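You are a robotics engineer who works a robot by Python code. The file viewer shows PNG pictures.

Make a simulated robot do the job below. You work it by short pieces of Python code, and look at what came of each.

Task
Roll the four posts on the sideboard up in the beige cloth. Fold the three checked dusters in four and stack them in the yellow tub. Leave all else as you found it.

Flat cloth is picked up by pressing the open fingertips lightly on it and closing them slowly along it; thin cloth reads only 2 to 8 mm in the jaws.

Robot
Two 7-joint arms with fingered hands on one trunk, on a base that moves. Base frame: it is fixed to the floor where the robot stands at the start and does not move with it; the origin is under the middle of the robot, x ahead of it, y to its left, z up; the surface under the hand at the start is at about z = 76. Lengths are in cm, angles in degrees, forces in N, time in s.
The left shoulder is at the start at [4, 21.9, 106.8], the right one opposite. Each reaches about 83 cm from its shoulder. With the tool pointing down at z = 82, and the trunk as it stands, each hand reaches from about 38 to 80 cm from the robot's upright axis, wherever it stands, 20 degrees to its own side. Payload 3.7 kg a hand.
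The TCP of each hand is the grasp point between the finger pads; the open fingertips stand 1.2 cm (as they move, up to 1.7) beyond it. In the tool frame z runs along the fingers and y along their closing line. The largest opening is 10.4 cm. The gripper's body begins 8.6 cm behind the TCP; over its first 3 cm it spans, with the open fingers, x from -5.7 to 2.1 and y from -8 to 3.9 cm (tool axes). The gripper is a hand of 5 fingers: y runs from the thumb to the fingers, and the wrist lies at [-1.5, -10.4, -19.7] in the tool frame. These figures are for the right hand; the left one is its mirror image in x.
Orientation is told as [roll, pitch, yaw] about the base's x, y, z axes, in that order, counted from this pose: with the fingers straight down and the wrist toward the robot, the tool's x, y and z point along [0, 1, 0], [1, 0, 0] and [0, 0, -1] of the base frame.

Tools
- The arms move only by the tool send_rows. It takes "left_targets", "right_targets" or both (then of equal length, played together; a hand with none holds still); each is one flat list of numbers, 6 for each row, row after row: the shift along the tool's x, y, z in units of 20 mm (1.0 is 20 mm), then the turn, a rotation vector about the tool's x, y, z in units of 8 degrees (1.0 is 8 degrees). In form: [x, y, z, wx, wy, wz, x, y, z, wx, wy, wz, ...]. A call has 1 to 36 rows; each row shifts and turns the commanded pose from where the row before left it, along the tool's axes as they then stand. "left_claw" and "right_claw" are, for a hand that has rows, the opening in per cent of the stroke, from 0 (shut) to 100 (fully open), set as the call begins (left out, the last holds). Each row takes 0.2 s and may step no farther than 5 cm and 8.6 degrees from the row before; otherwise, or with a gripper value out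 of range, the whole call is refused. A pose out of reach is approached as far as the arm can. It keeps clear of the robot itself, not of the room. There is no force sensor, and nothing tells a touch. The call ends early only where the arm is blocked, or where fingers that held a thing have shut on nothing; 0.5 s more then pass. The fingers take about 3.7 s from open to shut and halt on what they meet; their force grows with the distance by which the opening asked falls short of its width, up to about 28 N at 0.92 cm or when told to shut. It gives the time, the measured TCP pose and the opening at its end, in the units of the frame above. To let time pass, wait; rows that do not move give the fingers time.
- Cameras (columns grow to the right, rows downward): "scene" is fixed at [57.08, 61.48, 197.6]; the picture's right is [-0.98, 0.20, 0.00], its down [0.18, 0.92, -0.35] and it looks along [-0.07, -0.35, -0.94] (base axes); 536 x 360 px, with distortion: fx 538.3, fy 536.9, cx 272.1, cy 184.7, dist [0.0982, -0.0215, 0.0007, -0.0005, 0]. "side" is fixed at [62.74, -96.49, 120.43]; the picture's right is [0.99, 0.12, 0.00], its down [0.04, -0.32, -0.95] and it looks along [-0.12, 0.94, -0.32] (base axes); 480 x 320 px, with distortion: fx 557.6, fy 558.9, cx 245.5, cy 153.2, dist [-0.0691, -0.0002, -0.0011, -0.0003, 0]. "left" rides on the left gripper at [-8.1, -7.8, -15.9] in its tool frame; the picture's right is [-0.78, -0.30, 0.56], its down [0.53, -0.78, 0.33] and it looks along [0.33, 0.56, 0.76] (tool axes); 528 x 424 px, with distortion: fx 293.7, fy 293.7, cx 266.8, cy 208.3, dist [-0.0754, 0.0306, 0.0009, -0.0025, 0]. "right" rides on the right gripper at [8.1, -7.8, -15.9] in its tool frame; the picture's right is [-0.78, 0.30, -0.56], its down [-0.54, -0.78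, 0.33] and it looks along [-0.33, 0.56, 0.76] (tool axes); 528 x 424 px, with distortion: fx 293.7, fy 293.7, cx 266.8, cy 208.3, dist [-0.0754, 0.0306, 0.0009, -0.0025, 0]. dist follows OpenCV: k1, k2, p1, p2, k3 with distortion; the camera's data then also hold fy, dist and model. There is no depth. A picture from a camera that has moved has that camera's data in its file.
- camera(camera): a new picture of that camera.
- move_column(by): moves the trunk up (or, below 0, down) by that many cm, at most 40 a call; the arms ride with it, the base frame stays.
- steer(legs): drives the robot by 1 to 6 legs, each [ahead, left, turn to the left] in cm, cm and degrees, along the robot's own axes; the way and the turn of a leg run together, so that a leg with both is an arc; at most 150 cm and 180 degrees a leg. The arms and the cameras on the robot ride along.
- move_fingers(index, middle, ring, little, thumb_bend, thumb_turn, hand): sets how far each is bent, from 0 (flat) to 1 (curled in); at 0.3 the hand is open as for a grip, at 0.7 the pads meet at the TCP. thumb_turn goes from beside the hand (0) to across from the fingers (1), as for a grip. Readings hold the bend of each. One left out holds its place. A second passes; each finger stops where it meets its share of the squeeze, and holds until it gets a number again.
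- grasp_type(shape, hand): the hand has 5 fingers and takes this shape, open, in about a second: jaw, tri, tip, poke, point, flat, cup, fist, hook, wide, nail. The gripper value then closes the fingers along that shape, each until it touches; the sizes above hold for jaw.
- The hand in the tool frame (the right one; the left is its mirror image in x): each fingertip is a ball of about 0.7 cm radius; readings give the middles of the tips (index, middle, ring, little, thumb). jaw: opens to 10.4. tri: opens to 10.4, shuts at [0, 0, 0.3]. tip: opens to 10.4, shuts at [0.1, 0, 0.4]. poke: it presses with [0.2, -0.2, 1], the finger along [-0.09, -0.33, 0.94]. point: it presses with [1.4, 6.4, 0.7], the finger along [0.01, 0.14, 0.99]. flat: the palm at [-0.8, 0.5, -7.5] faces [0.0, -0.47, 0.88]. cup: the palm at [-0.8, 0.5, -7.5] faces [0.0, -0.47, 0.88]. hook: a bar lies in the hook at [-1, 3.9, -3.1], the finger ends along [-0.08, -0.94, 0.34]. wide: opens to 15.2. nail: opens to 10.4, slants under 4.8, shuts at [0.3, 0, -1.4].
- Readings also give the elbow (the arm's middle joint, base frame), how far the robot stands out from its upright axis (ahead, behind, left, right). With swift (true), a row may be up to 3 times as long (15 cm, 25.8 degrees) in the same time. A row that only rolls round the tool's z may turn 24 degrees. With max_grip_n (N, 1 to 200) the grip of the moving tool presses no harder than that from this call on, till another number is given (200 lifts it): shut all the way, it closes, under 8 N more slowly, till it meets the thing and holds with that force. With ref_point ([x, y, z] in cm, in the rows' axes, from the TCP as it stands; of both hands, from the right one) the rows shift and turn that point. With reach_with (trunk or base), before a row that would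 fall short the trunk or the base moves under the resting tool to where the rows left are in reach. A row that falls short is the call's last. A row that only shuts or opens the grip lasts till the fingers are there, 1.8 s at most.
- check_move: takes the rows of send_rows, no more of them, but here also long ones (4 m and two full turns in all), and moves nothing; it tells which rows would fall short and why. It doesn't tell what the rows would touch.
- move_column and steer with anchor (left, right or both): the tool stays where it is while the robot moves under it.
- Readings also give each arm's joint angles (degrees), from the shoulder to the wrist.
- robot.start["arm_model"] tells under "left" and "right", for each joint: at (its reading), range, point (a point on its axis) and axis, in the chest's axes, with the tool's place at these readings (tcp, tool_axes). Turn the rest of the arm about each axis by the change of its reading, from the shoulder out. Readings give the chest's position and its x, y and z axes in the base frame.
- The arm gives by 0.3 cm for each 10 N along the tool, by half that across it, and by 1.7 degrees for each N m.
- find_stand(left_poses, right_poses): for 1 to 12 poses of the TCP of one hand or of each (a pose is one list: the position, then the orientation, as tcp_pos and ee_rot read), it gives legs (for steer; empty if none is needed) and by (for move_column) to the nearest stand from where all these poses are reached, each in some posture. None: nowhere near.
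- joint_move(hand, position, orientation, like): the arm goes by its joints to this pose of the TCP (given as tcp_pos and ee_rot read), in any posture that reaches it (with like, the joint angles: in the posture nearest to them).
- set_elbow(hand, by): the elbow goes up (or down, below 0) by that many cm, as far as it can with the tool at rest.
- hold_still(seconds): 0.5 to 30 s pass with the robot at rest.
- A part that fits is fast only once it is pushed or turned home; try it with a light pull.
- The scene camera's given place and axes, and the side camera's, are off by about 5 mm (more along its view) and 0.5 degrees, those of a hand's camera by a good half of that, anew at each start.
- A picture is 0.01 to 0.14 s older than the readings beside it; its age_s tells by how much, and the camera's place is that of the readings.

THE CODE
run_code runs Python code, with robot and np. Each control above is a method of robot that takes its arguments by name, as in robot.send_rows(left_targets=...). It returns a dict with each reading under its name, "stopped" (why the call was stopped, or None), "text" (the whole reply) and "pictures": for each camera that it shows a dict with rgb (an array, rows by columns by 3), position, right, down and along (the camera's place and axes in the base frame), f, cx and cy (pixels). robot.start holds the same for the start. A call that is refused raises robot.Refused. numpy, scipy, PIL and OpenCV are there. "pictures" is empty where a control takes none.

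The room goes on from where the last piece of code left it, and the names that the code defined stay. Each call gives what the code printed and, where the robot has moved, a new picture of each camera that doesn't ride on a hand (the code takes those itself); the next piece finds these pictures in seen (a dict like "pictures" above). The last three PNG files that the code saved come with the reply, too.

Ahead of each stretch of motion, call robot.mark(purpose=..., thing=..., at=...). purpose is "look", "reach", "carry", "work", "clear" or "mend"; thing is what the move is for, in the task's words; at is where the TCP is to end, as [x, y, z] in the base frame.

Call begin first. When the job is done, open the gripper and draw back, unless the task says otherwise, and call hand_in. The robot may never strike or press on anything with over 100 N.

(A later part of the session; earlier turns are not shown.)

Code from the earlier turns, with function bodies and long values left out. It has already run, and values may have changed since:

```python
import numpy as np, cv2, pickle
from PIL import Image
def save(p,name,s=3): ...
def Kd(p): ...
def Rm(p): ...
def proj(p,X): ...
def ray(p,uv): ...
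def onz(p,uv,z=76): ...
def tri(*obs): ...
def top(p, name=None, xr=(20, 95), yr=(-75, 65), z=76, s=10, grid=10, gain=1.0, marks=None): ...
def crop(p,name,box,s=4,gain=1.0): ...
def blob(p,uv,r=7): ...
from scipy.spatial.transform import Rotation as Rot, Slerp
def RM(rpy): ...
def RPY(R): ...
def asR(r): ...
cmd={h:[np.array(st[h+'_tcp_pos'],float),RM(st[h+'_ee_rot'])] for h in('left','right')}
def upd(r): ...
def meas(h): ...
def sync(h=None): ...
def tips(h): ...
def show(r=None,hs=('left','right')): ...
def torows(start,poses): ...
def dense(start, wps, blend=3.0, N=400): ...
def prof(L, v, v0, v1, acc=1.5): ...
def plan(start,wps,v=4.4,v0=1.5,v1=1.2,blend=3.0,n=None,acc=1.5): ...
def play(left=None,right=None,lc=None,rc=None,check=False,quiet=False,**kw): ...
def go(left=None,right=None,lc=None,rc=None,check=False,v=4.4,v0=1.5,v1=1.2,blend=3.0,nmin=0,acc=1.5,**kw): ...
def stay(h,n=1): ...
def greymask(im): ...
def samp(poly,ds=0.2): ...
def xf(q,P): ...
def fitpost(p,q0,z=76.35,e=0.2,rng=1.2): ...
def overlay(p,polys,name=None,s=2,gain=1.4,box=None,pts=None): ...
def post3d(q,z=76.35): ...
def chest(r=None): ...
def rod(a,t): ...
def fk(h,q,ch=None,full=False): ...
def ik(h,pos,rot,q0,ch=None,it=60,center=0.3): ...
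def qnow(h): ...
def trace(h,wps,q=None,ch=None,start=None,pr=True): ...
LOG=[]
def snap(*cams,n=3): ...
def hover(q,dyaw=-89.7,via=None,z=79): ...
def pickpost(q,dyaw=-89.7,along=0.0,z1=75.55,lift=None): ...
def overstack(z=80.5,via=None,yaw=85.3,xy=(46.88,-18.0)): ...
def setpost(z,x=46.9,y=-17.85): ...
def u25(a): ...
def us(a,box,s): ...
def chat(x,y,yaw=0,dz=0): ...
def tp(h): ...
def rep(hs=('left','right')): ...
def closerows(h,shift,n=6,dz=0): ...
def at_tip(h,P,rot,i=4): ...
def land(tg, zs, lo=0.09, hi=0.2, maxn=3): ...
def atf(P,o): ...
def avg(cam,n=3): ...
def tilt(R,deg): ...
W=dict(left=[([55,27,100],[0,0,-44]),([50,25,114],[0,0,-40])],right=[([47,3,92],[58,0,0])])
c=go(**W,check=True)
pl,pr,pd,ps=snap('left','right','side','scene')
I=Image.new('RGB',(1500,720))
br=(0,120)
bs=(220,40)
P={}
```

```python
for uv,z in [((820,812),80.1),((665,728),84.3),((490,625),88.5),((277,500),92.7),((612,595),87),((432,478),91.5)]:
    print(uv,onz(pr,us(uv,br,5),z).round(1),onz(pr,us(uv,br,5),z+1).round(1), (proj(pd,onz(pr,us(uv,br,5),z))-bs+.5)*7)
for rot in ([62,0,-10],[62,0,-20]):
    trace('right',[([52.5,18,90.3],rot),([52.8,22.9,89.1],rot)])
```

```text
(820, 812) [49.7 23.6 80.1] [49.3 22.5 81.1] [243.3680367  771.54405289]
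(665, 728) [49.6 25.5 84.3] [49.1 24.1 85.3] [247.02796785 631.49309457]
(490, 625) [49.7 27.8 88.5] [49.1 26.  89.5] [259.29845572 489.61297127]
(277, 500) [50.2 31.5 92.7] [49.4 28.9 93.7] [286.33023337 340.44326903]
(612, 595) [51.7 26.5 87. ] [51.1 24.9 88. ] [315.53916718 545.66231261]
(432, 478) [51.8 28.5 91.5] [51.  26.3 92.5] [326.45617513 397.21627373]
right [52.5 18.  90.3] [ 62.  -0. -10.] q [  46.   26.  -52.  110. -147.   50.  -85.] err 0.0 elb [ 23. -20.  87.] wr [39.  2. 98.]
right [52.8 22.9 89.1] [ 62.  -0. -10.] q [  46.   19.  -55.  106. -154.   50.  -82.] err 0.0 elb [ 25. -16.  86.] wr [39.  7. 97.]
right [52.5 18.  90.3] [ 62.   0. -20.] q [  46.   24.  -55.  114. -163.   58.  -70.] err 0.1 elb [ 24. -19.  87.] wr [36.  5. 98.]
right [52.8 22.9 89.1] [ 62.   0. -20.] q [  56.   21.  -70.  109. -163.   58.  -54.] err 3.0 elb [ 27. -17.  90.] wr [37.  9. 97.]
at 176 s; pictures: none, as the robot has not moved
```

```python
robot.mark(purpose='reach',thing='green duster',at=[52.8,23.0,89.0])
Rr=RM([62,0,-10])
go(right=[([52.5,13,91.2],[61,0,-7]),([52.9,18.6,89.9],Rr)],rc=28,v=3.2,v1=0.8)
pr,pd=snap('right','side',n=2); overlay(pr,[],'r.png',4,1.4,box=(120,140,380,380),pts=tp('right')); overlay(pd,[],'s.png',7,1.4,box=(210,60,310,180),pts=tp('right')); print(tips('right')[[0,1,4]].round(2))
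```

```text
t 178.1 stopped None base [0.24, 16.29, -4.3] chest z 106.55
  right [52.91, 18.52, 89.95] [61.8, 0.1, -9.8] gap 2.76 err [ 0.01 -0.08  0.05] q [49.2, 27.7, -55.8, 109.4, -147.7, 47.5, -81.4] elb [24.08, -20.81, 88.59]
[[55.24 18.95 90.57]
 [55.1  18.01 88.99]
 [50.81 19.14 89.88]]
at 178 s; pictures: scene, side, r.png, s.png
```

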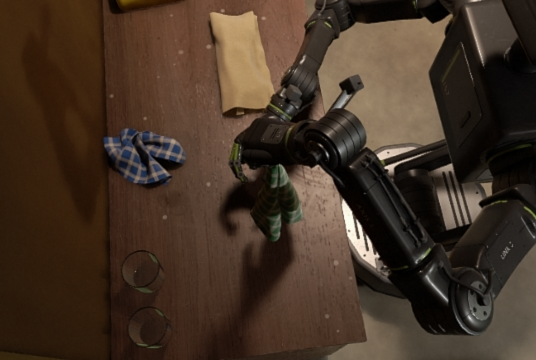

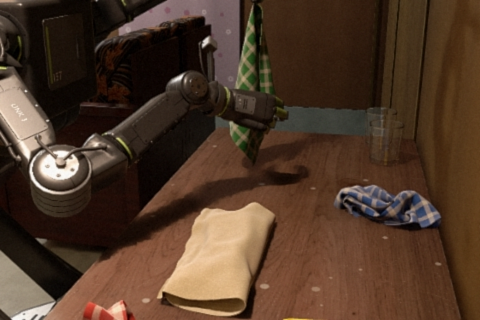

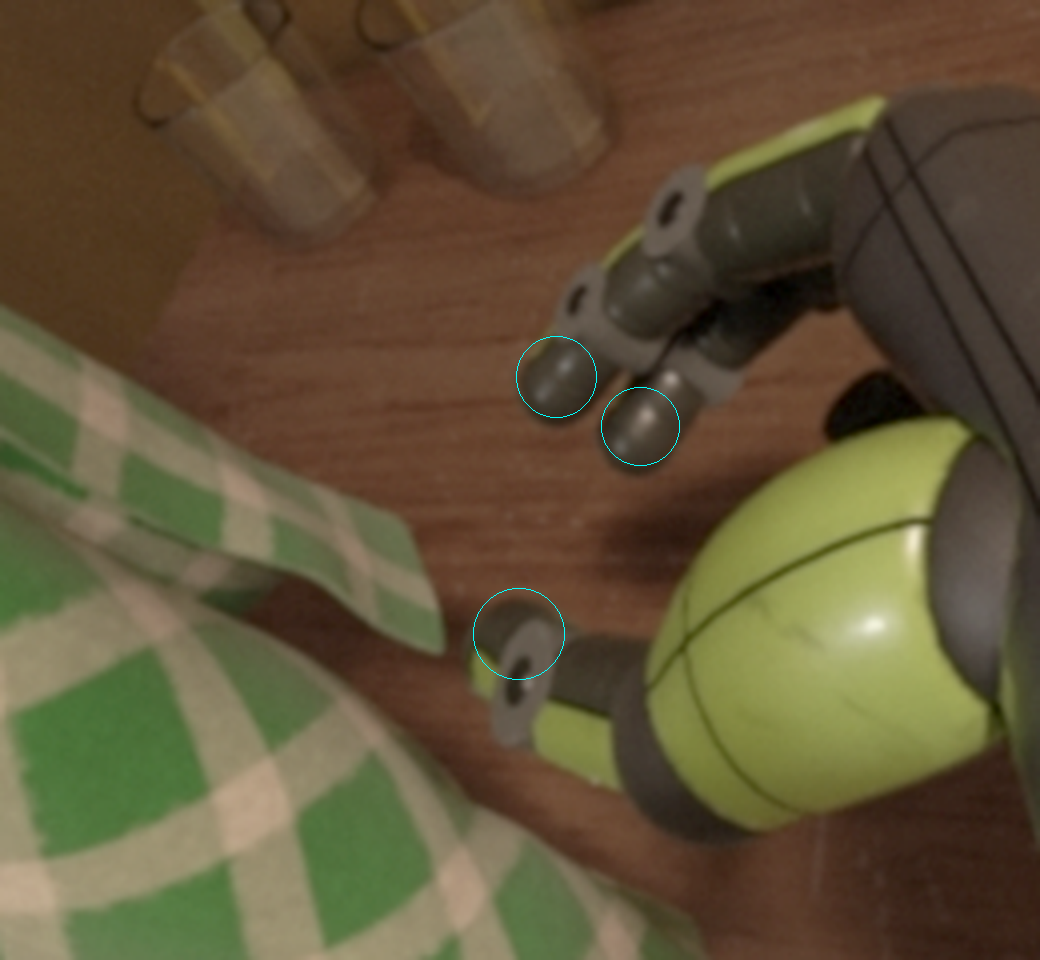

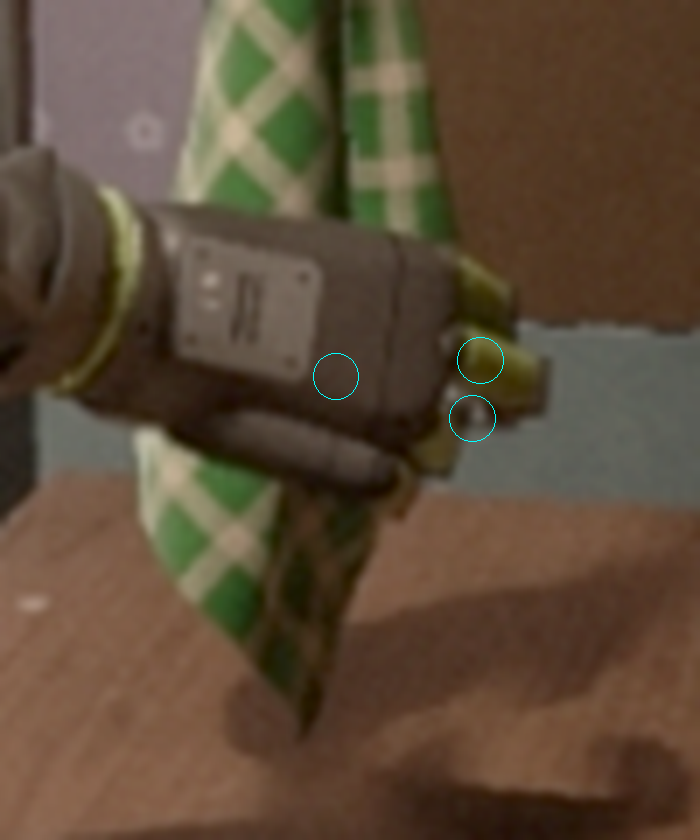

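```python
pr0=[p for c,p,_ in LOG if c=='right'][-2]; b2=(120,140)
for n,a,b in [('corner',(722,597),(443,654)),('fold',(738,500),(402,518)),('x1',(657,503),(350,552)),('x2',(558,440),(238,488)),('x3',(442,358),(105,408)),('m1',(490,625),(250,810)),('m2',(665,728),(462,890)),('m3',(432,478),(140,600))]:
    print(n,tri((pr0,us(a,br,5)),(pr,us(b,b2,4))))
```

```text
corner (array([51.83, 22.49, 87.06]), [0.05, 0.05])
fold (array([54.99, 24.47, 86.86]), [0.13, 0.13])
x1 (array([52.91, 23.5 , 89.26]), [0.03, 0.03])
x2 (array([52.69, 24.  , 91.89]), [0.09, 0.09])
x3 (array([52.24, 23.94, 95.01]), [0.05, 0.05])
m1 (array([47.53, 21.38, 92.04]), [0.16, 0.16])
m2 (array([47.67, 20.4 , 88.02]), [0.18, 0.18])
m3 (array([49.53, 22.51, 94.2 ]), [0.09, 0.09])
at 178 s; pictures: none, as the robot has not moved
```

```python
go(right=[([52.75,21.3,89.1],Rr),([52.9,23.1,88.7],Rr)],v=1.6,v0=0.8,v1=0.5,blend=1)
pr=snap('right',n=1); overlay(pr,[],'r0.png',4,1.4,box=(120,140,380,380),pts=tp('right'))
play(right=stay('right',7),rc=0,max_grip_n=15); rep(['right'])
pr,pl=snap('right','left',n=1); overlay(pr,[],'r.png',4,1.4,box=(120,140,380,380),pts=tp('right'))
```

```text
t 179.4 stopped None base [0.24, 16.29, -4.3] chest z 106.55
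  right [52.91, 22.94, 88.69] [61.8, 0.1, -9.8] gap 2.76 err [ 0.01 -0.16 -0.01] q [48.2, 20.3, -57.6, 105.8, -154.5, 49.1, -79.2] elb [25.09, -17.0, 87.19]
t 183.2 stopped None base [0.24, 16.29, -4.3] chest z 106.55
  right [52.92, 22.98, 88.68] [61.8, 0.1, -9.9] gap 0.0 err [ 0.02 -0.12 -0.02] q [48.2, 20.2, -57.6, 105.7, -154.6, 49.1, -79.2] elb [25.2, -16.92, 87.21]
    right tips [[0.38, 0.28, 0.38], [-1.3, 0.14, 0.35], [-0.42, -0.25, 0.3]] world z [88.83 87.37 88.17]
at 184 s; pictures: scene, side, r0.png, r.png
```

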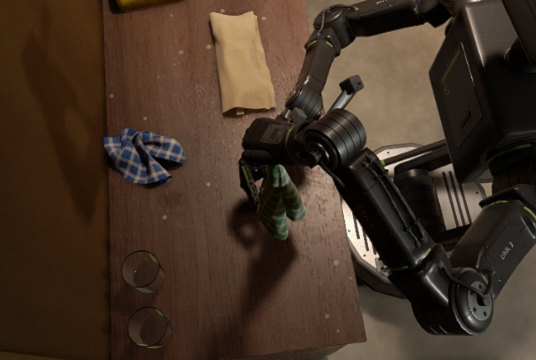

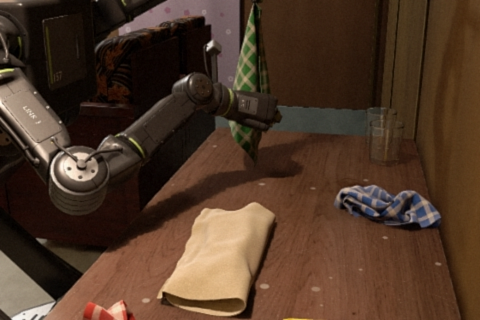

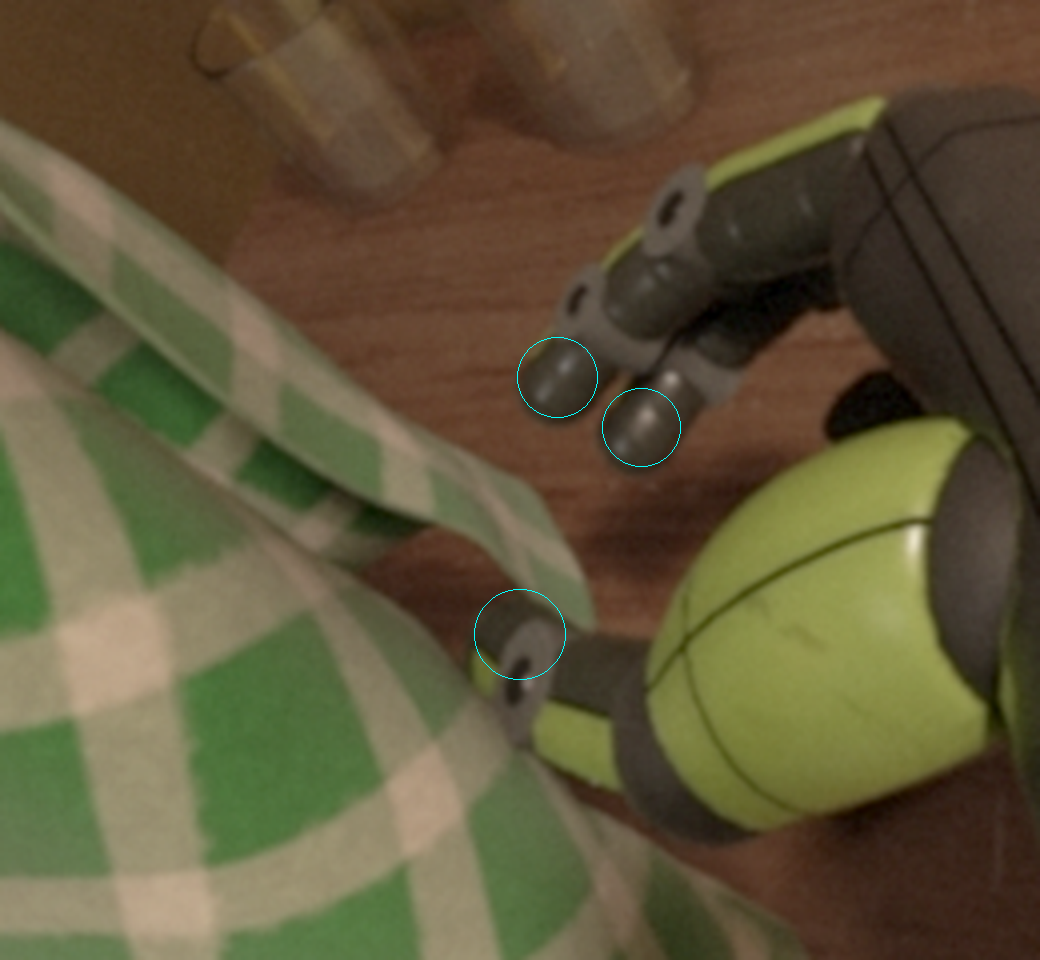

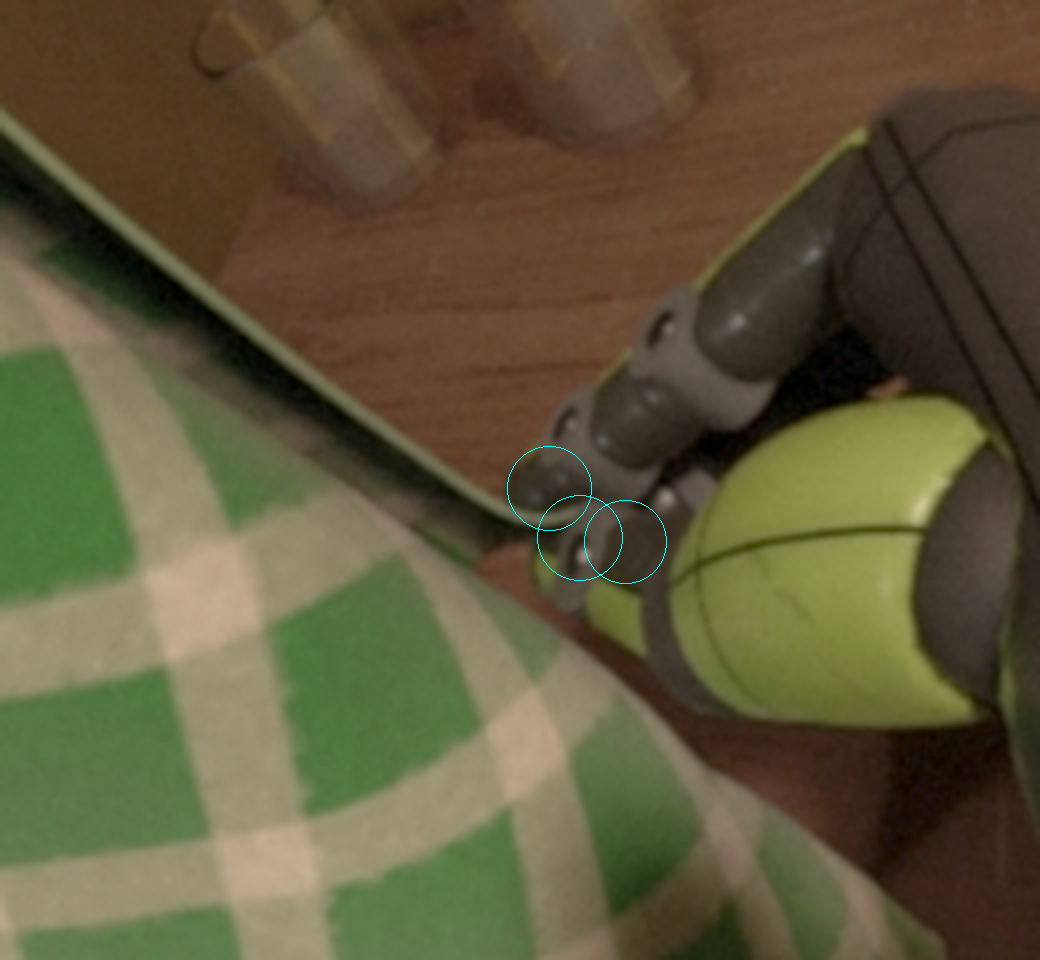

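```python
def pair(L1,Rt1,n,dmid=None,bow=(0,0,0)):
    # both hands from their commanded poses to the given ones; the line between them turns, its length blends
    a0,A0_=cmd['left']; b0,B0_=cmd['right']; a1=np.array(L1[0],float); b1=np.array(Rt1[0],float)
    sa=Slerp([0,1],Rot.from_matrix([A0_,asR(L1[1])])); sb=Slerp([0,1],Rot.from_matrix([B0_,asR(Rt1[1])]))
    d0=np.linalg.norm(a0-b0); d1=np.linalg.norm(a1-b1); u0=(a0-b0)/d0; u1=(a1-b1)/d1
    ax=np.cross(u0,u1); an=np.arctan2(np.linalg.norm(ax),u0@u1); ax/=max(np.linalg.norm(ax),1e-9)
    Lp=[];Rp=[]
    for i in range(1,n+1):
        t=i/n; s=0.5-0.5*np.cos(np.pi*t); s=0.8*s+0.2*t; w=np.sin(np.pi*s)
        m=(a0+b0)/2*(1-s)+(a1+b1)/2*s+np.array(bow)*w; d=d0*(1-s)+d1*s
        if dmid: d+=(dmid-(d0+d1)/2)*w
        u=Rot.from_rotvec(ax*an*s).apply(u0)
        Lp.append((m+u*d/2,sa(s).as_matrix())); Rp.append((m-u*d/2,sb(s).as_matrix()))
    return Lp,Rp
print(np.linalg.norm(cmd['left'][0]-cmd['right'][0]))
Lp,Rp=pair(([43.9,32.2,106],[-15,0,-15]),([42.1,7.9,106],[15,0,3]),16,dmid=23,bow=(0,0,1.5))
c=play(Lp,Rp,check=True)
q=qnow('right')
for p,R in Rp[::3]: q,e,pts=ik('right',p,R,q); print(p.round(1),q.round(),round(e,1),pts[3].round())
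```

```text
25.53644454500273
every row is in reach
left fingertips at the last pose, as now bent (base frame): [[43.6, 31.1, 106.0], [43.9, 33.1, 105.4], [44.4, 36.4, 111.7], [44.8, 37.5, 111.9], [44.0, 32.0, 106.0]]
right fingertips at the last pose, as now bent (base frame): [[42.4, 8.2, 105.7], [42.3, 6.6, 105.3], [41.8, 3.6, 111.6], [41.9, 2.3, 111.8], [41.8, 7.4, 105.6]]
[52.7 22.6 89. ] [  48.   20.  -56.  106. -154.   51.  -81.] 0.0 [ 25. -17.  87.]
[51.1 19.5 91.4] [  62.   29.  -66.  112. -145.   54.  -76.] 0.0 [ 27. -22.  94.]
[48.5 15.  95.8] [  84.   38.  -78.  118. -128.   57.  -77.] 0.0 [ 27. -26. 104.]
[ 45.6  11.1 100.4] [ 102.   42.  -84.  120. -109.   64.  -88.] 0.0 [ 25. -27. 112.]
[ 43.2   8.7 104.1] [113.  42. -85. 119. -97.  72. -97.] 0.0 [ 24. -27. 117.]
[ 42.1   7.9 106. ] [ 118.   40.  -85.  117.  -92.   76. -101.] 0.0 [ 23. -27. 119.]
at 184 s; pictures: scene, side
```

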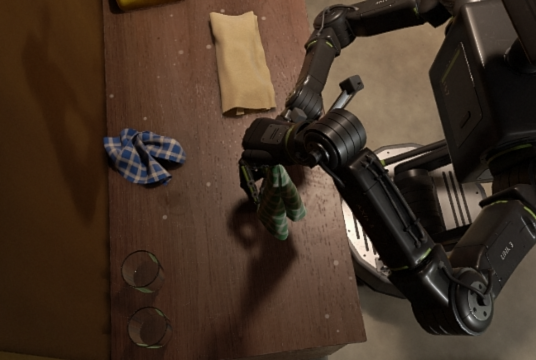

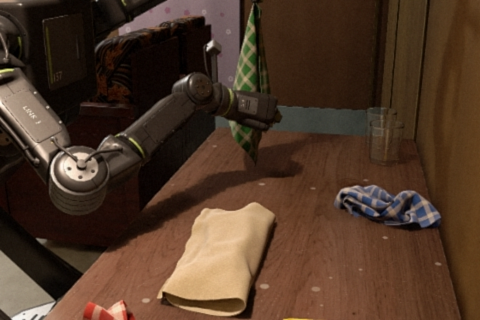

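```python
robot.mark(purpose='work',thing='green duster',at=[42.1,7.9,106])
play(Lp+[Lp[-1]]*2,Rp+[Rp[-1]]*2)
pl,pr,pd,ps=snap('left','right','side','scene',n=1); overlay(pl,[],'l.png',2,1.3,pts=tp('left')); overlay(pr,[],'r.png',2,1.3,pts=tp('right')); crop(pd,'s.png',(120,0,360,220),4,1.3); rep()
```

```text
t 187.3 stopped None base [0.24, 16.29, -4.3] chest z 106.56
  left [43.9, 32.22, 105.94] [-14.8, -0.3, -15.1] gap 0.0 err [ 0.    0.02 -0.06] q [113.8, 64.9, -80.1, 119.0, 95.9, -76.8, 52.7] elb [22.0, 64.61, 113.11]
  right [42.14, 7.75, 106.0] [15.2, 0.0, 3.2] gap 0.0 err [ 0.04 -0.15  0.  ] q [92.4, 33.5, -54.2, 117.8, -104.2, 99.2, -104.4] elb [28.49, -24.01, 108.99]
    left tips [[-1.06, -0.08, 0.27], [1.06, -0.1, 0.25], [-0.11, 0.16, -0.05]] world z [105.95 105.43 106.02]
    right tips [[0.42, 0.45, 0.39], [-1.25, 0.22, 0.37], [-0.42, -0.25, 0.3]] world z [105.73 105.32 105.6 ]
at 188 s; pictures: scene, side, l.png, r.png, s.png
```

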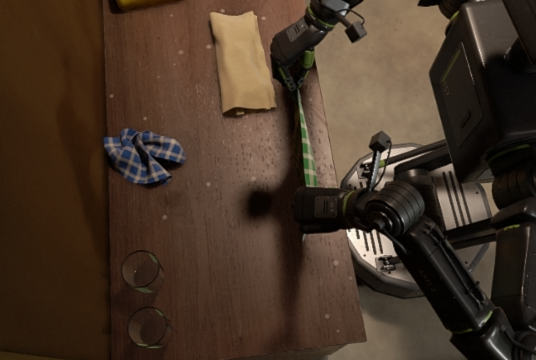

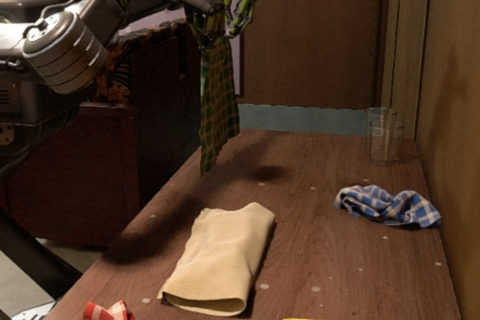

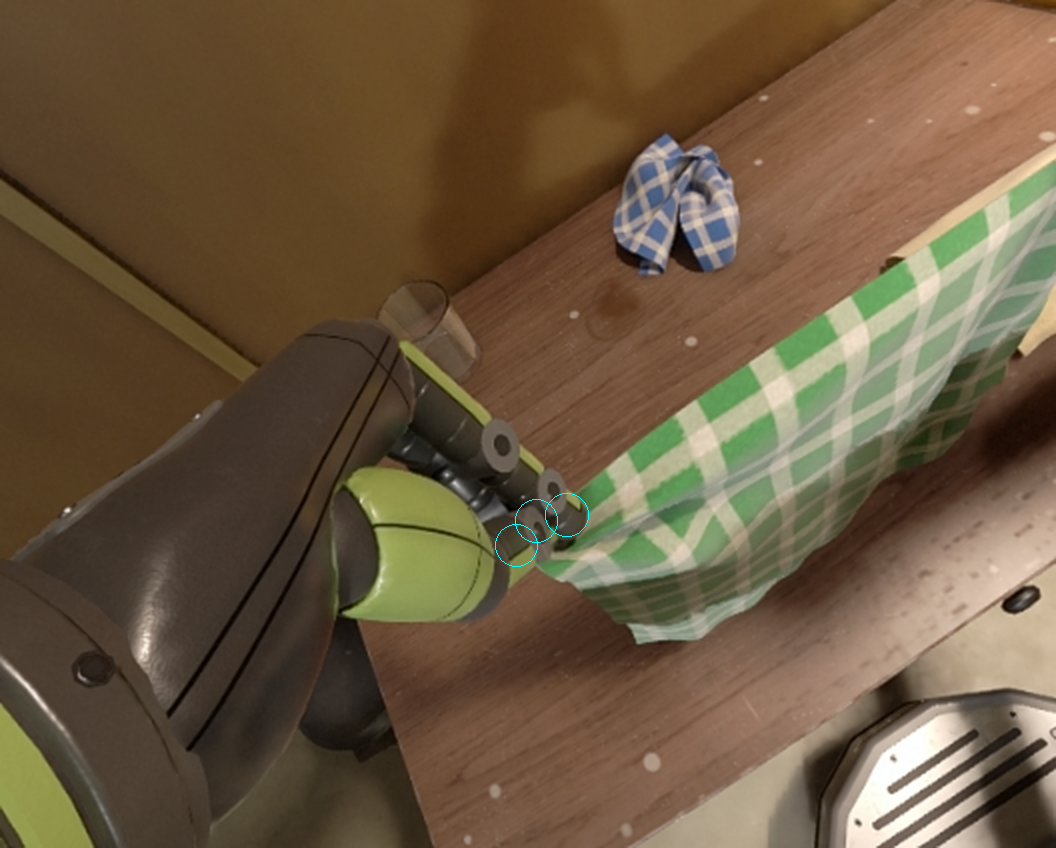

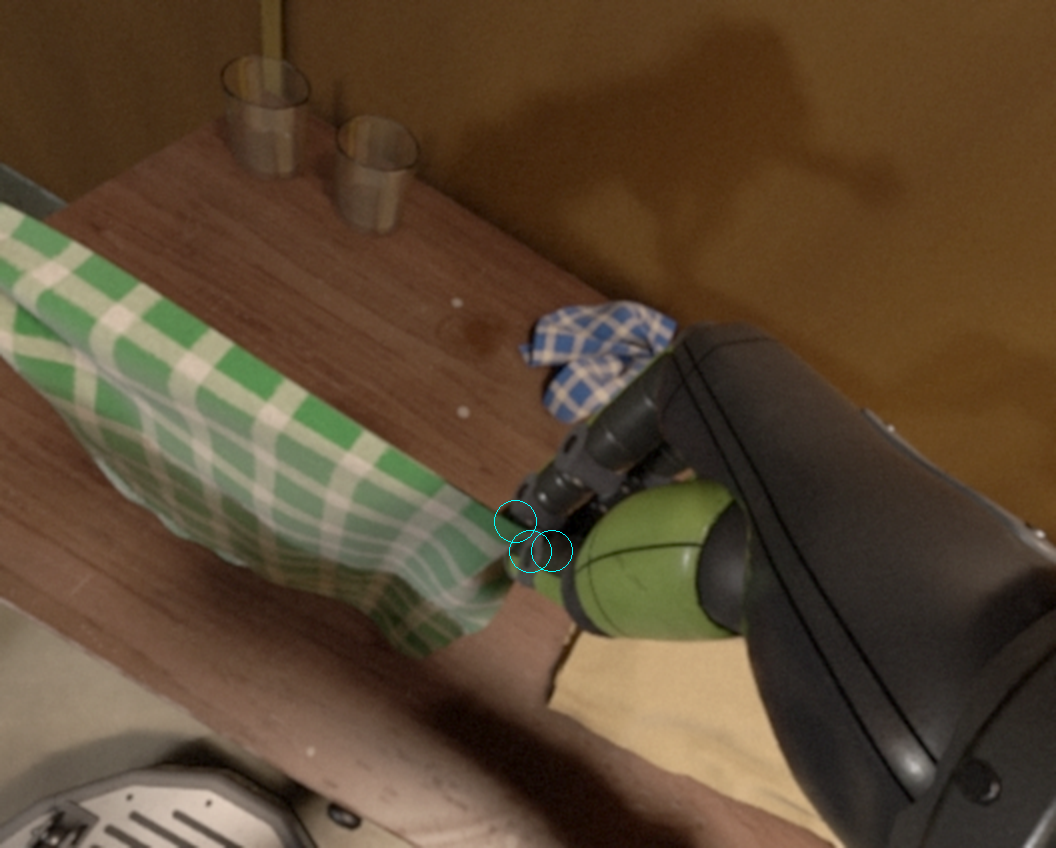

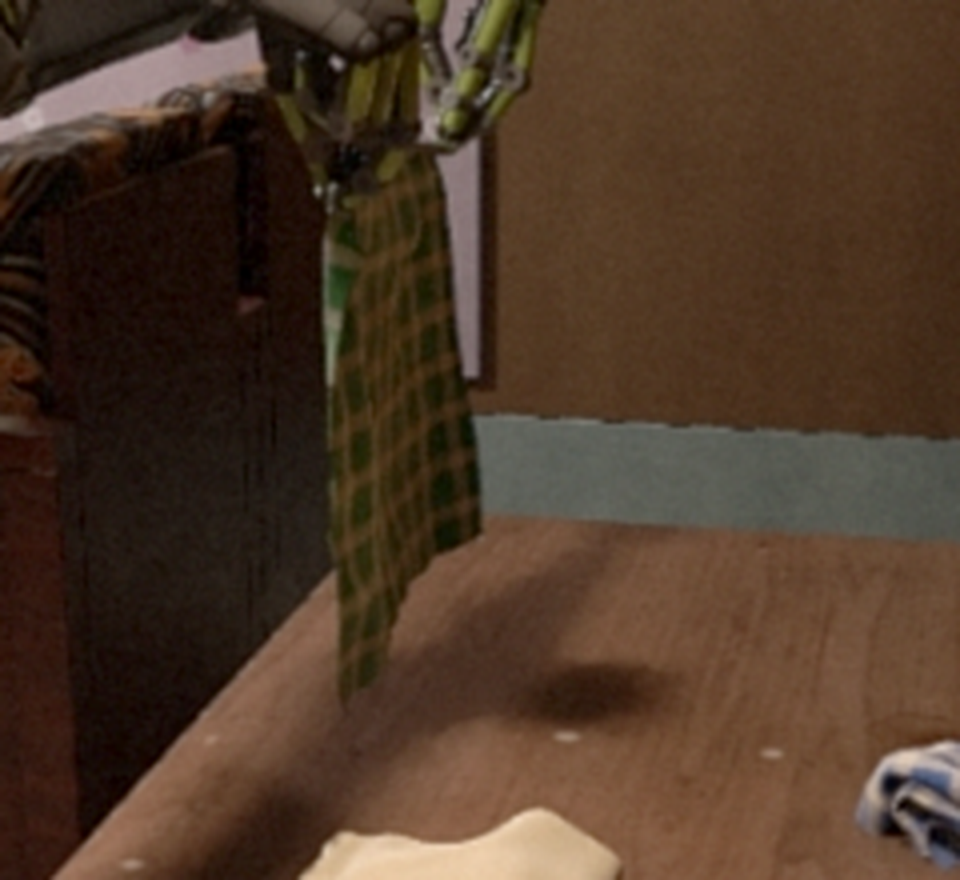

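```python
pl,pr,pd,ps=snap('left','right','side','scene',n=2)
print(tri((pr,us((425,657),(0,0),2)),(pd,us((345,705),(120,0),4))))
print(tri((pl,us((637,642),(0,0),2)),(pd,us((482,533),(120,0),4))))
I=Image.new('RGB',(1500,800)); I.paste(crop(pl,None,(250,200,400,340),5,1.3),(0,0)); I.paste(crop(pr,None,(160,210,310,350),5,1.4),(750,0)); I.save('t.png')
crop(pd,'s.png',(180,10,270,190),5,1.5)
```

```text
(array([42.05,  6.29, 80.05]), [0.25, 0.25])
(array([44.82, 33.53, 80.92]), [0.26, 0.26])
at 190 s; pictures: t.png, s.png
```

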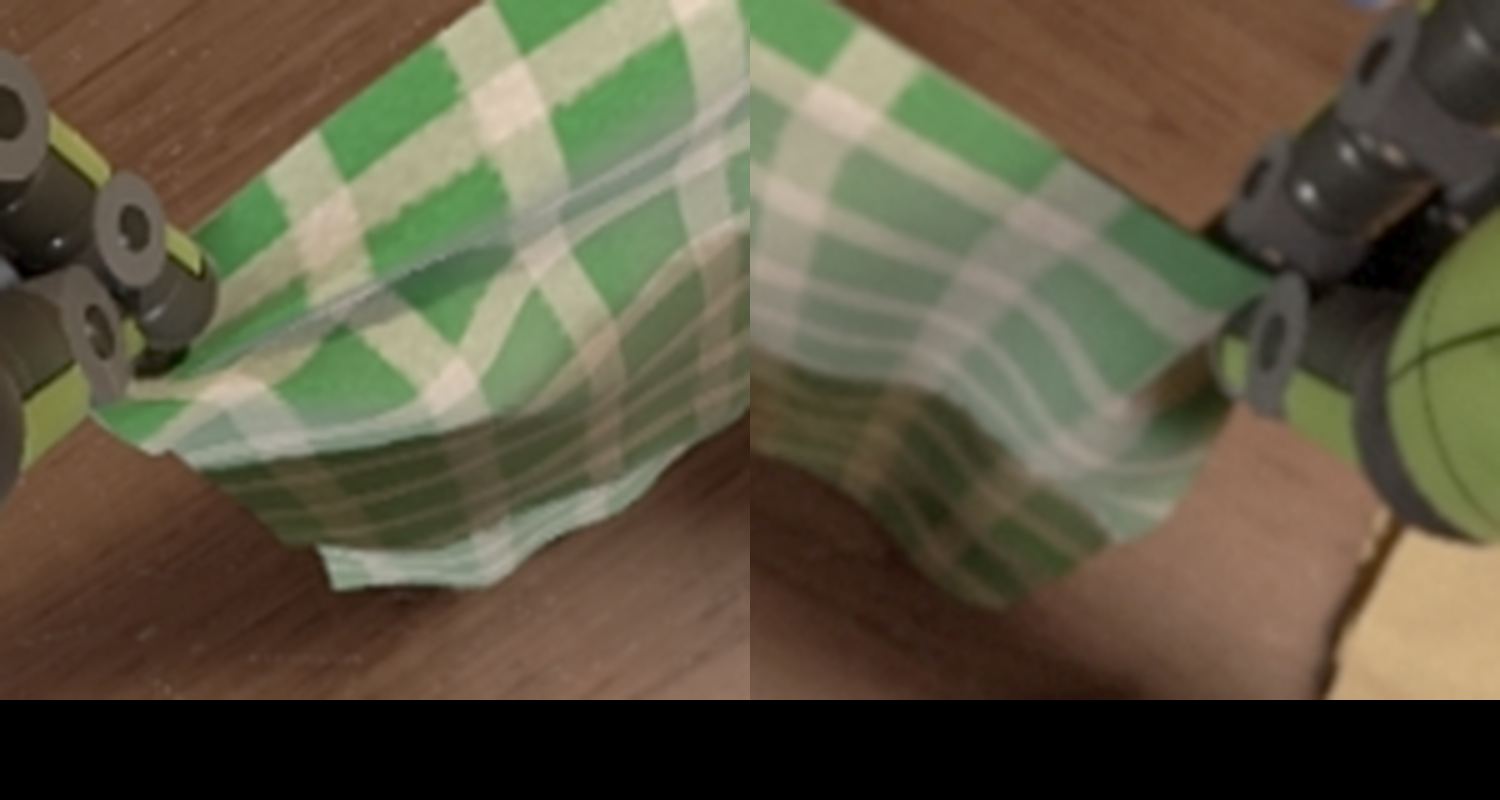

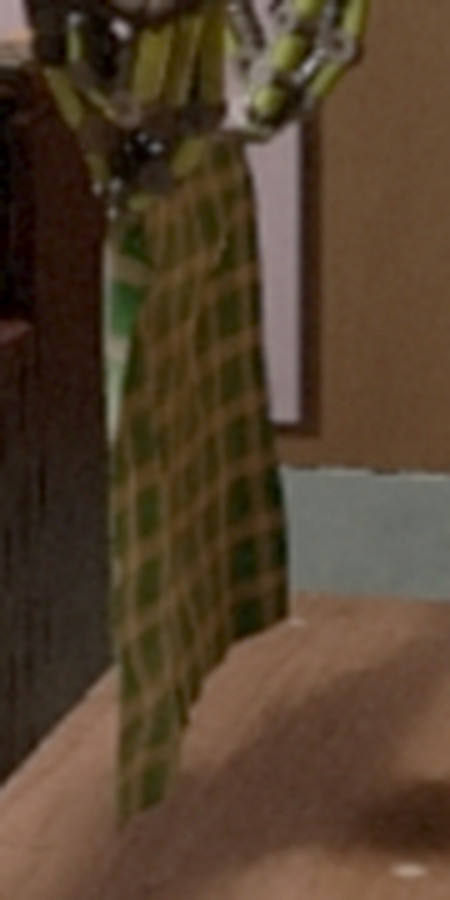

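```python
robot.mark(purpose='work',thing='green duster',at=[57.5,6.7,90.3])
fw=np.array([np.cos(np.radians(-4.2)),np.sin(np.radians(-4.2)),0])
def both(offs,base=None,rl=None,rr=None):
    b=base or {h:cmd[h][0].copy() for h in('left','right')}
    W={}
    for h,r in(('left',rl),('right',rr)):
        W[h]=[((b[h]+fw*o[0])*[1,1,0]+[0,0,o[1]],cmd[h][1] if r is None else r) for o in offs]
    return W
B1={h:cmd[h][0].copy() for h in('left','right')}
W=both([(0.3,102.3),(5.5,98.6),(10.5,94.6),(15.5,90.3)],B1)
c=go(**W,check=True)
if 'every row' in c['text']:
    go(**W,v=2.0,v0=1.0,v1=0.8,blend=2,acc=0.6)
    pl,pr,pd,ps=snap('left','right','side','scene',n=2); overlay(pl,[],'l.png',2,1.3,pts=tp('left')); overlay(pr,[],'r.png',2,1.3,pts=tp('right')); top(ps,'t.png',xr=(32,70),yr=(-5,45),z=76.3,s=20,grid=5,gain=1.4)
```

```text
every row is in reach
left fingertips at the last pose, as now bent (base frame): [[59.1, 30.0, 90.3], [59.4, 31.9, 89.8], [59.9, 35.2, 96.0], [60.3, 36.4, 96.2], [59.5, 30.9, 90.4]]
right fingertips at the last pose, as now bent (base frame): [[58.0, 7.1, 90.0], [57.9, 5.4, 89.6], [57.3, 2.5, 95.9], [57.4, 1.2, 96.1], [57.3, 6.3, 89.9]]
t 193.8 stopped None base [0.24, 16.29, -4.3] chest z 106.54
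  left [59.4, 31.04, 90.34] [-14.9, -0.2, -15.2] gap 0.0 err [ 0.04 -0.02  0.04] q [94.8, 51.6, -92.0, 93.5, 83.1, -52.9, 39.3] elb [29.0, 59.81, 108.31]
  right [57.59, 6.64, 90.29] [15.0, 0.2, 3.2] gap 0.0 err [ 0.03 -0.12 -0.01] q [76.3, 29.7, -65.6, 92.6, -122.0, 73.8, -124.5] elb [29.29, -22.09, 100.71]
at 194 s; pictures: scene, side, l.png, r.png, t.png
```

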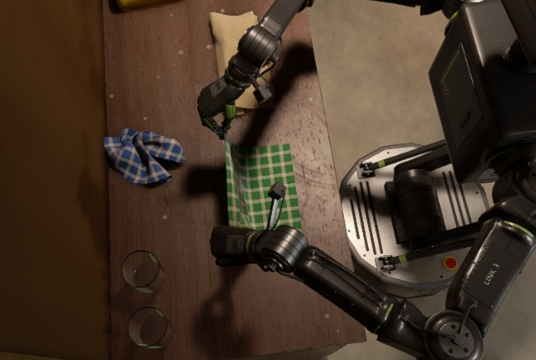

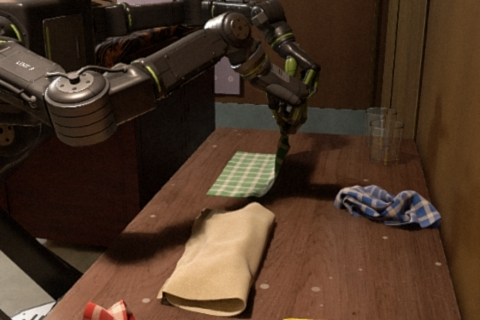

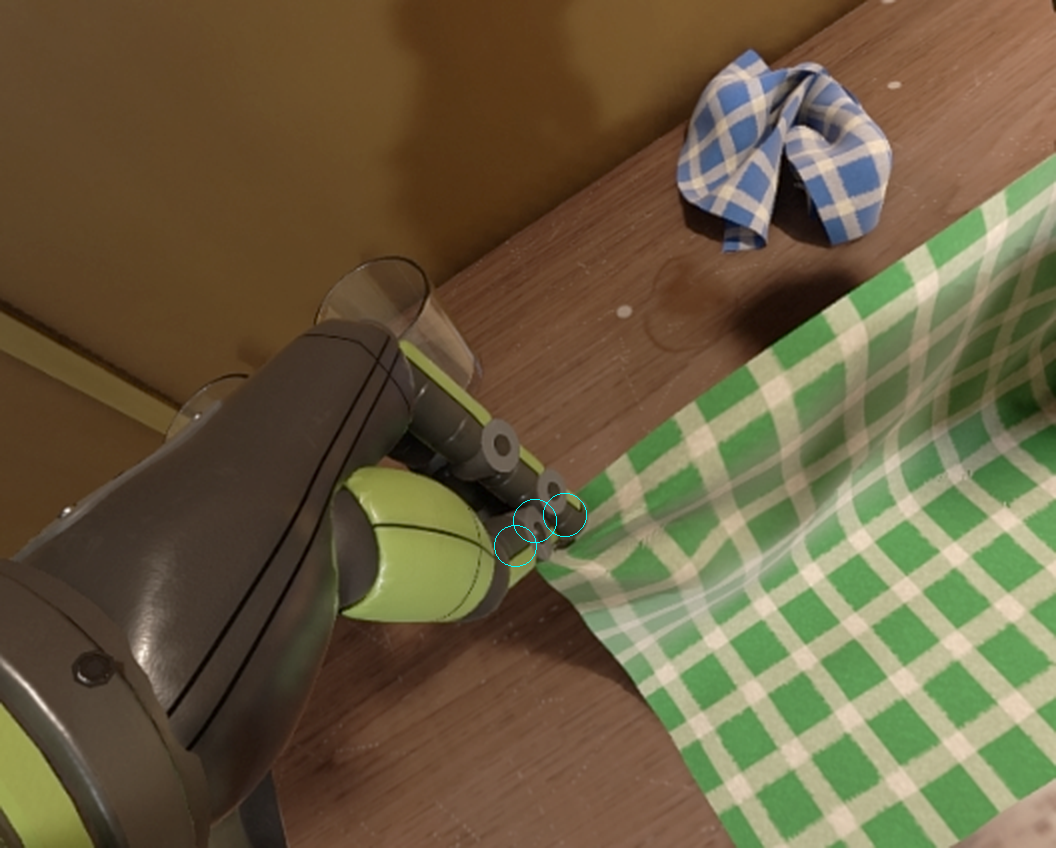

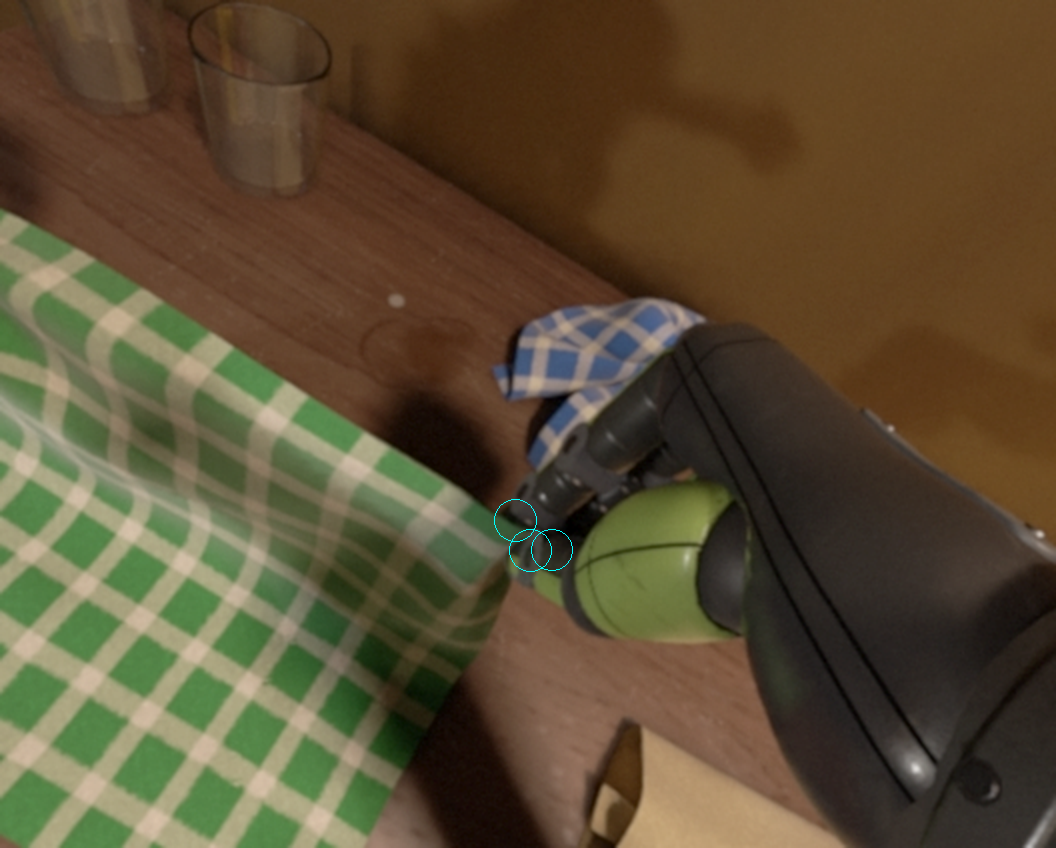

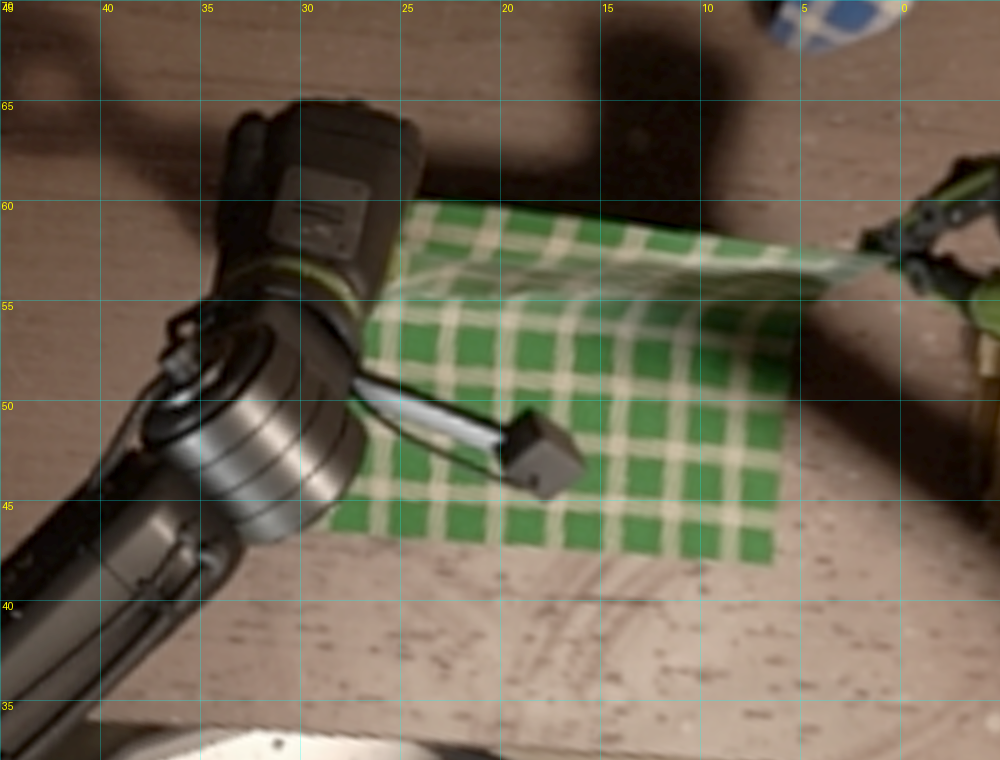

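```python
robot.mark(purpose='work',thing='green duster',at=[43.5,7.8,79.5])
W=both([(11.5,88.8),(6.2,84.5),(2.0,79.6)],B1)
for h,s in(('left',-1),('right',1)):
    y0=RPY(cmd[h][1])[2]
    W[h]=[(p,[s*r,pt,y0]) for (p,_),r,pt in zip(W[h],(15,13,12),(-4,-10,-16))]
c=go(**W,check=True)
if 'every row' in c['text']:
    go(**W,v=2.2,v0=1.0,v1=0.7,blend=3,acc=0.6)
    pl,pr,pd,ps=snap('left','right','side','scene',n=2); overlay(pl,[],'l.png',2,1.3,pts=tp('left')); overlay(pr,[],'r.png',2,1.3,pts=tp('right')); top(ps,'t.png',xr=(32,70),yr=(-5,45),z=76.3,s=20,grid=5,gain=1.4)
```

```text
right hand would fall short: row 7 (row 7: joint 5 at its end (1 is at the shoulder); short by 0.7 cm and 1.0 degrees; another posture of the arm reaches the last pose; with reach_with the robot looks for a place from which the rows are in reach)
left fingertips at the last pose, as now bent (base frame): [[45.6, 31.0, 79.5], [46.1, 32.9, 79.1], [44.8, 36.3, 85.2], [45.1, 37.5, 85.4], [46.0, 31.9, 79.7]]
right fingertips at the last pose, as now bent (base frame): [[44.6, 8.1, 79.4], [44.6, 6.4, 79.0], [42.2, 3.7, 85.1], [42.2, 2.4, 85.3], [44.0, 7.2, 79.2]]
at 194 s; pictures: scene, side
```

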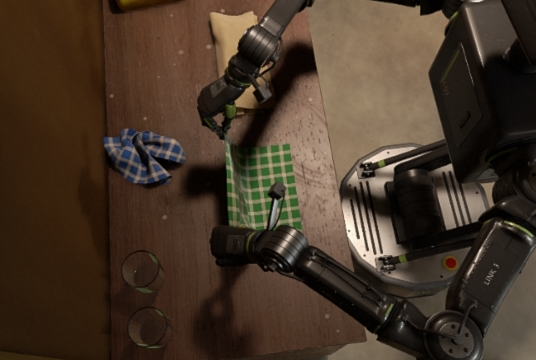

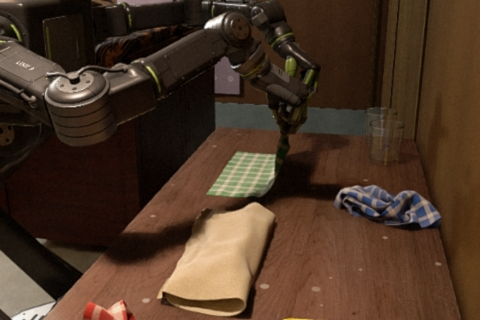

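```python
def Wret(pr_,yr_,pl_=-16):
    W=both([(11.5,88.8),(6.2,84.5),(2.0,79.6)],B1)
    W['left']=[(p,[-r,pl_*k,-15]) for (p,_),r,k in zip(W['left'],(15,13,12),(.25,.6,1))]
    W['right']=[(p,[15,pr_*k,3+(yr_-3)*k]) for (p,_),k in zip(W['right'],(.25,.6,1))]
    return W
for a in[(-5,3),(-8,12),(-10,18)]:
    W=Wret(*a); trace('right',W['right']); c=go(**W,check=True)
```

```text
right [53.6  7.1 88.8] [15. -1.  3.] q [  90.   37.  -89.  104. -119.   61. -108.] err 0.0 elb [ 28. -25. 107.] wr [ 43.  -0. 107.]
right [48.3  7.4 84.5] [15. -3.  3.] q [  85.   41.  -92.  117. -132.   63.  -96.] err 0.0 elb [ 26. -27. 104.] wr [ 37.   0. 103.]
right [44.1  7.8 79.6] [15. -5.  3.] q [  72.   43.  -90.  125. -148.   66.  -91.] err 0.0 elb [ 25. -28.  99.] wr [32.  1. 97.]
every row is in reach
left fingertips at the last pose, as now bent (base frame): [[45.6, 31.0, 79.5], [46.1, 32.9, 79.1], [44.9, 36.3, 85.2], [45.1, 37.5, 85.4], [46.0, 31.9, 79.7]]
right fingertips at the last pose, as now bent (base frame): [[44.5, 8.1, 79.3], [44.5, 6.5, 78.9], [43.4, 3.5, 85.2], [43.4, 2.2, 85.3], [43.9, 7.3, 79.2]]
right [53.6  7.1 88.8] [15. -2.  5.] q [  90.   37.  -89.  104. -118.   60. -111.] err 0.0 elb [ 28. -25. 107.] wr [ 43.  -0. 107.]
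right [48.3  7.4 84.5] [15. -5.  8.] q [  83.   42.  -90.  117. -132.   58. -103.] err 0.0 elb [ 26. -28. 104.] wr [ 37.  -1. 102.]
right [44.1  7.8 79.6] [15. -8. 12.] q [  66.   46.  -83.  124. -147.   59. -105.] err 0.0 elb [ 22. -29.  97.] wr [33. -1. 97.]
every row is in reach
left fingertips at the last pose, as now bent (base frame): [[45.6, 31.0, 79.5], [46.1, 32.9, 79.1], [44.9, 36.3, 85.2], [45.1, 37.5, 85.4], [46.0, 31.9, 79.7]]
right fingertips at the last pose, as now bent (base frame): [[44.5, 8.2, 79.4], [44.7, 6.5, 78.9], [43.7, 3.3, 85.1], [44.0, 2.1, 85.3], [44.0, 7.2, 79.2]]
right [53.6  7.1 88.8] [15. -2.  7.] q [  89.   38.  -89.  104. -118.   59. -113.] err 0.0 elb [ 28. -26. 106.] wr [ 43.  -1. 107.]
right [48.3  7.4 84.5] [15. -6. 12.] q [  82.   44.  -90.  117. -131.   55. -108.] err 0.0 elb [ 25. -28. 103.] wr [ 38.  -2. 102.]
right [44.1  7.8 79.6] [ 15. -10.  18.] q [  63.   48.  -80.  123. -145.   53. -113.] err 0.0 elb [ 21. -29.  96.] wr [33. -3. 96.]
every row is in reach
left fingertips at the last pose, as now bent (base frame): [[45.6, 31.0, 79.5], [46.1, 32.9, 79.1], [44.9, 36.3, 85.2], [45.1, 37.5, 85.4], [46.0, 31.9, 79.7]]
right fingertips at the last pose, as now bent (base frame): [[44.4, 8.2, 79.4], [44.8, 6.6, 78.9], [44.0, 3.2, 85.0], [44.4, 2.0, 85.2], [44.0, 7.2, 79.1]]
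at 194 s; pictures: scene, side
```

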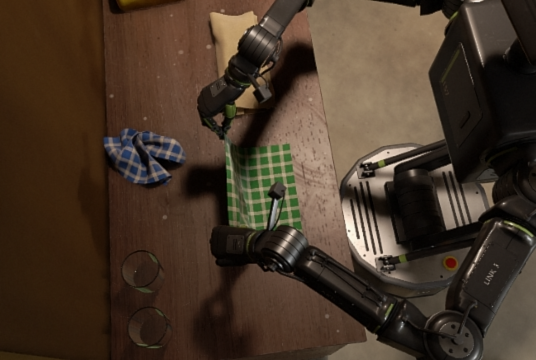

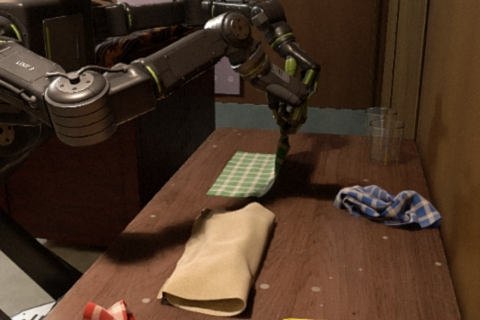

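```python
W=Wret(-8,12)
go(**W,v=2.2,v0=1.0,v1=0.7,blend=3,acc=0.6)
pl,pr,pd,ps=snap('left','right','side','scene',n=2); overlay(pl,[],'l.png',2,1.3,pts=tp('left')); overlay(pr,[],'r.png',2,1.3,pts=tp('right')); top(ps,'t.png',xr=(32,70),yr=(-5,45),z=76.3,s=20,grid=5,gain=1.4)
```

```text
t 196.5 stopped None base [0.24, 16.29, -4.3] chest z 106.55
  left [45.81, 31.96, 79.68] [-12.2, -15.8, -15.1] gap 0.0 err [-0.08 -0.09  0.08] q [71.3, 71.8, -95.5, 131.0, 19.5, -41.8, 82.1] elb [19.42, 66.49, 102.6]
  right [44.13, 7.56, 79.59] [15.0, -7.9, 11.8] gap 0.0 err [ 0.04 -0.19 -0.01] q [56.2, 44.9, -72.2, 124.6, -146.6, 62.8, -111.5] elb [21.01, -28.31, 93.88]
at 197 s; pictures: scene, side, l.png, r.png, t.png
```

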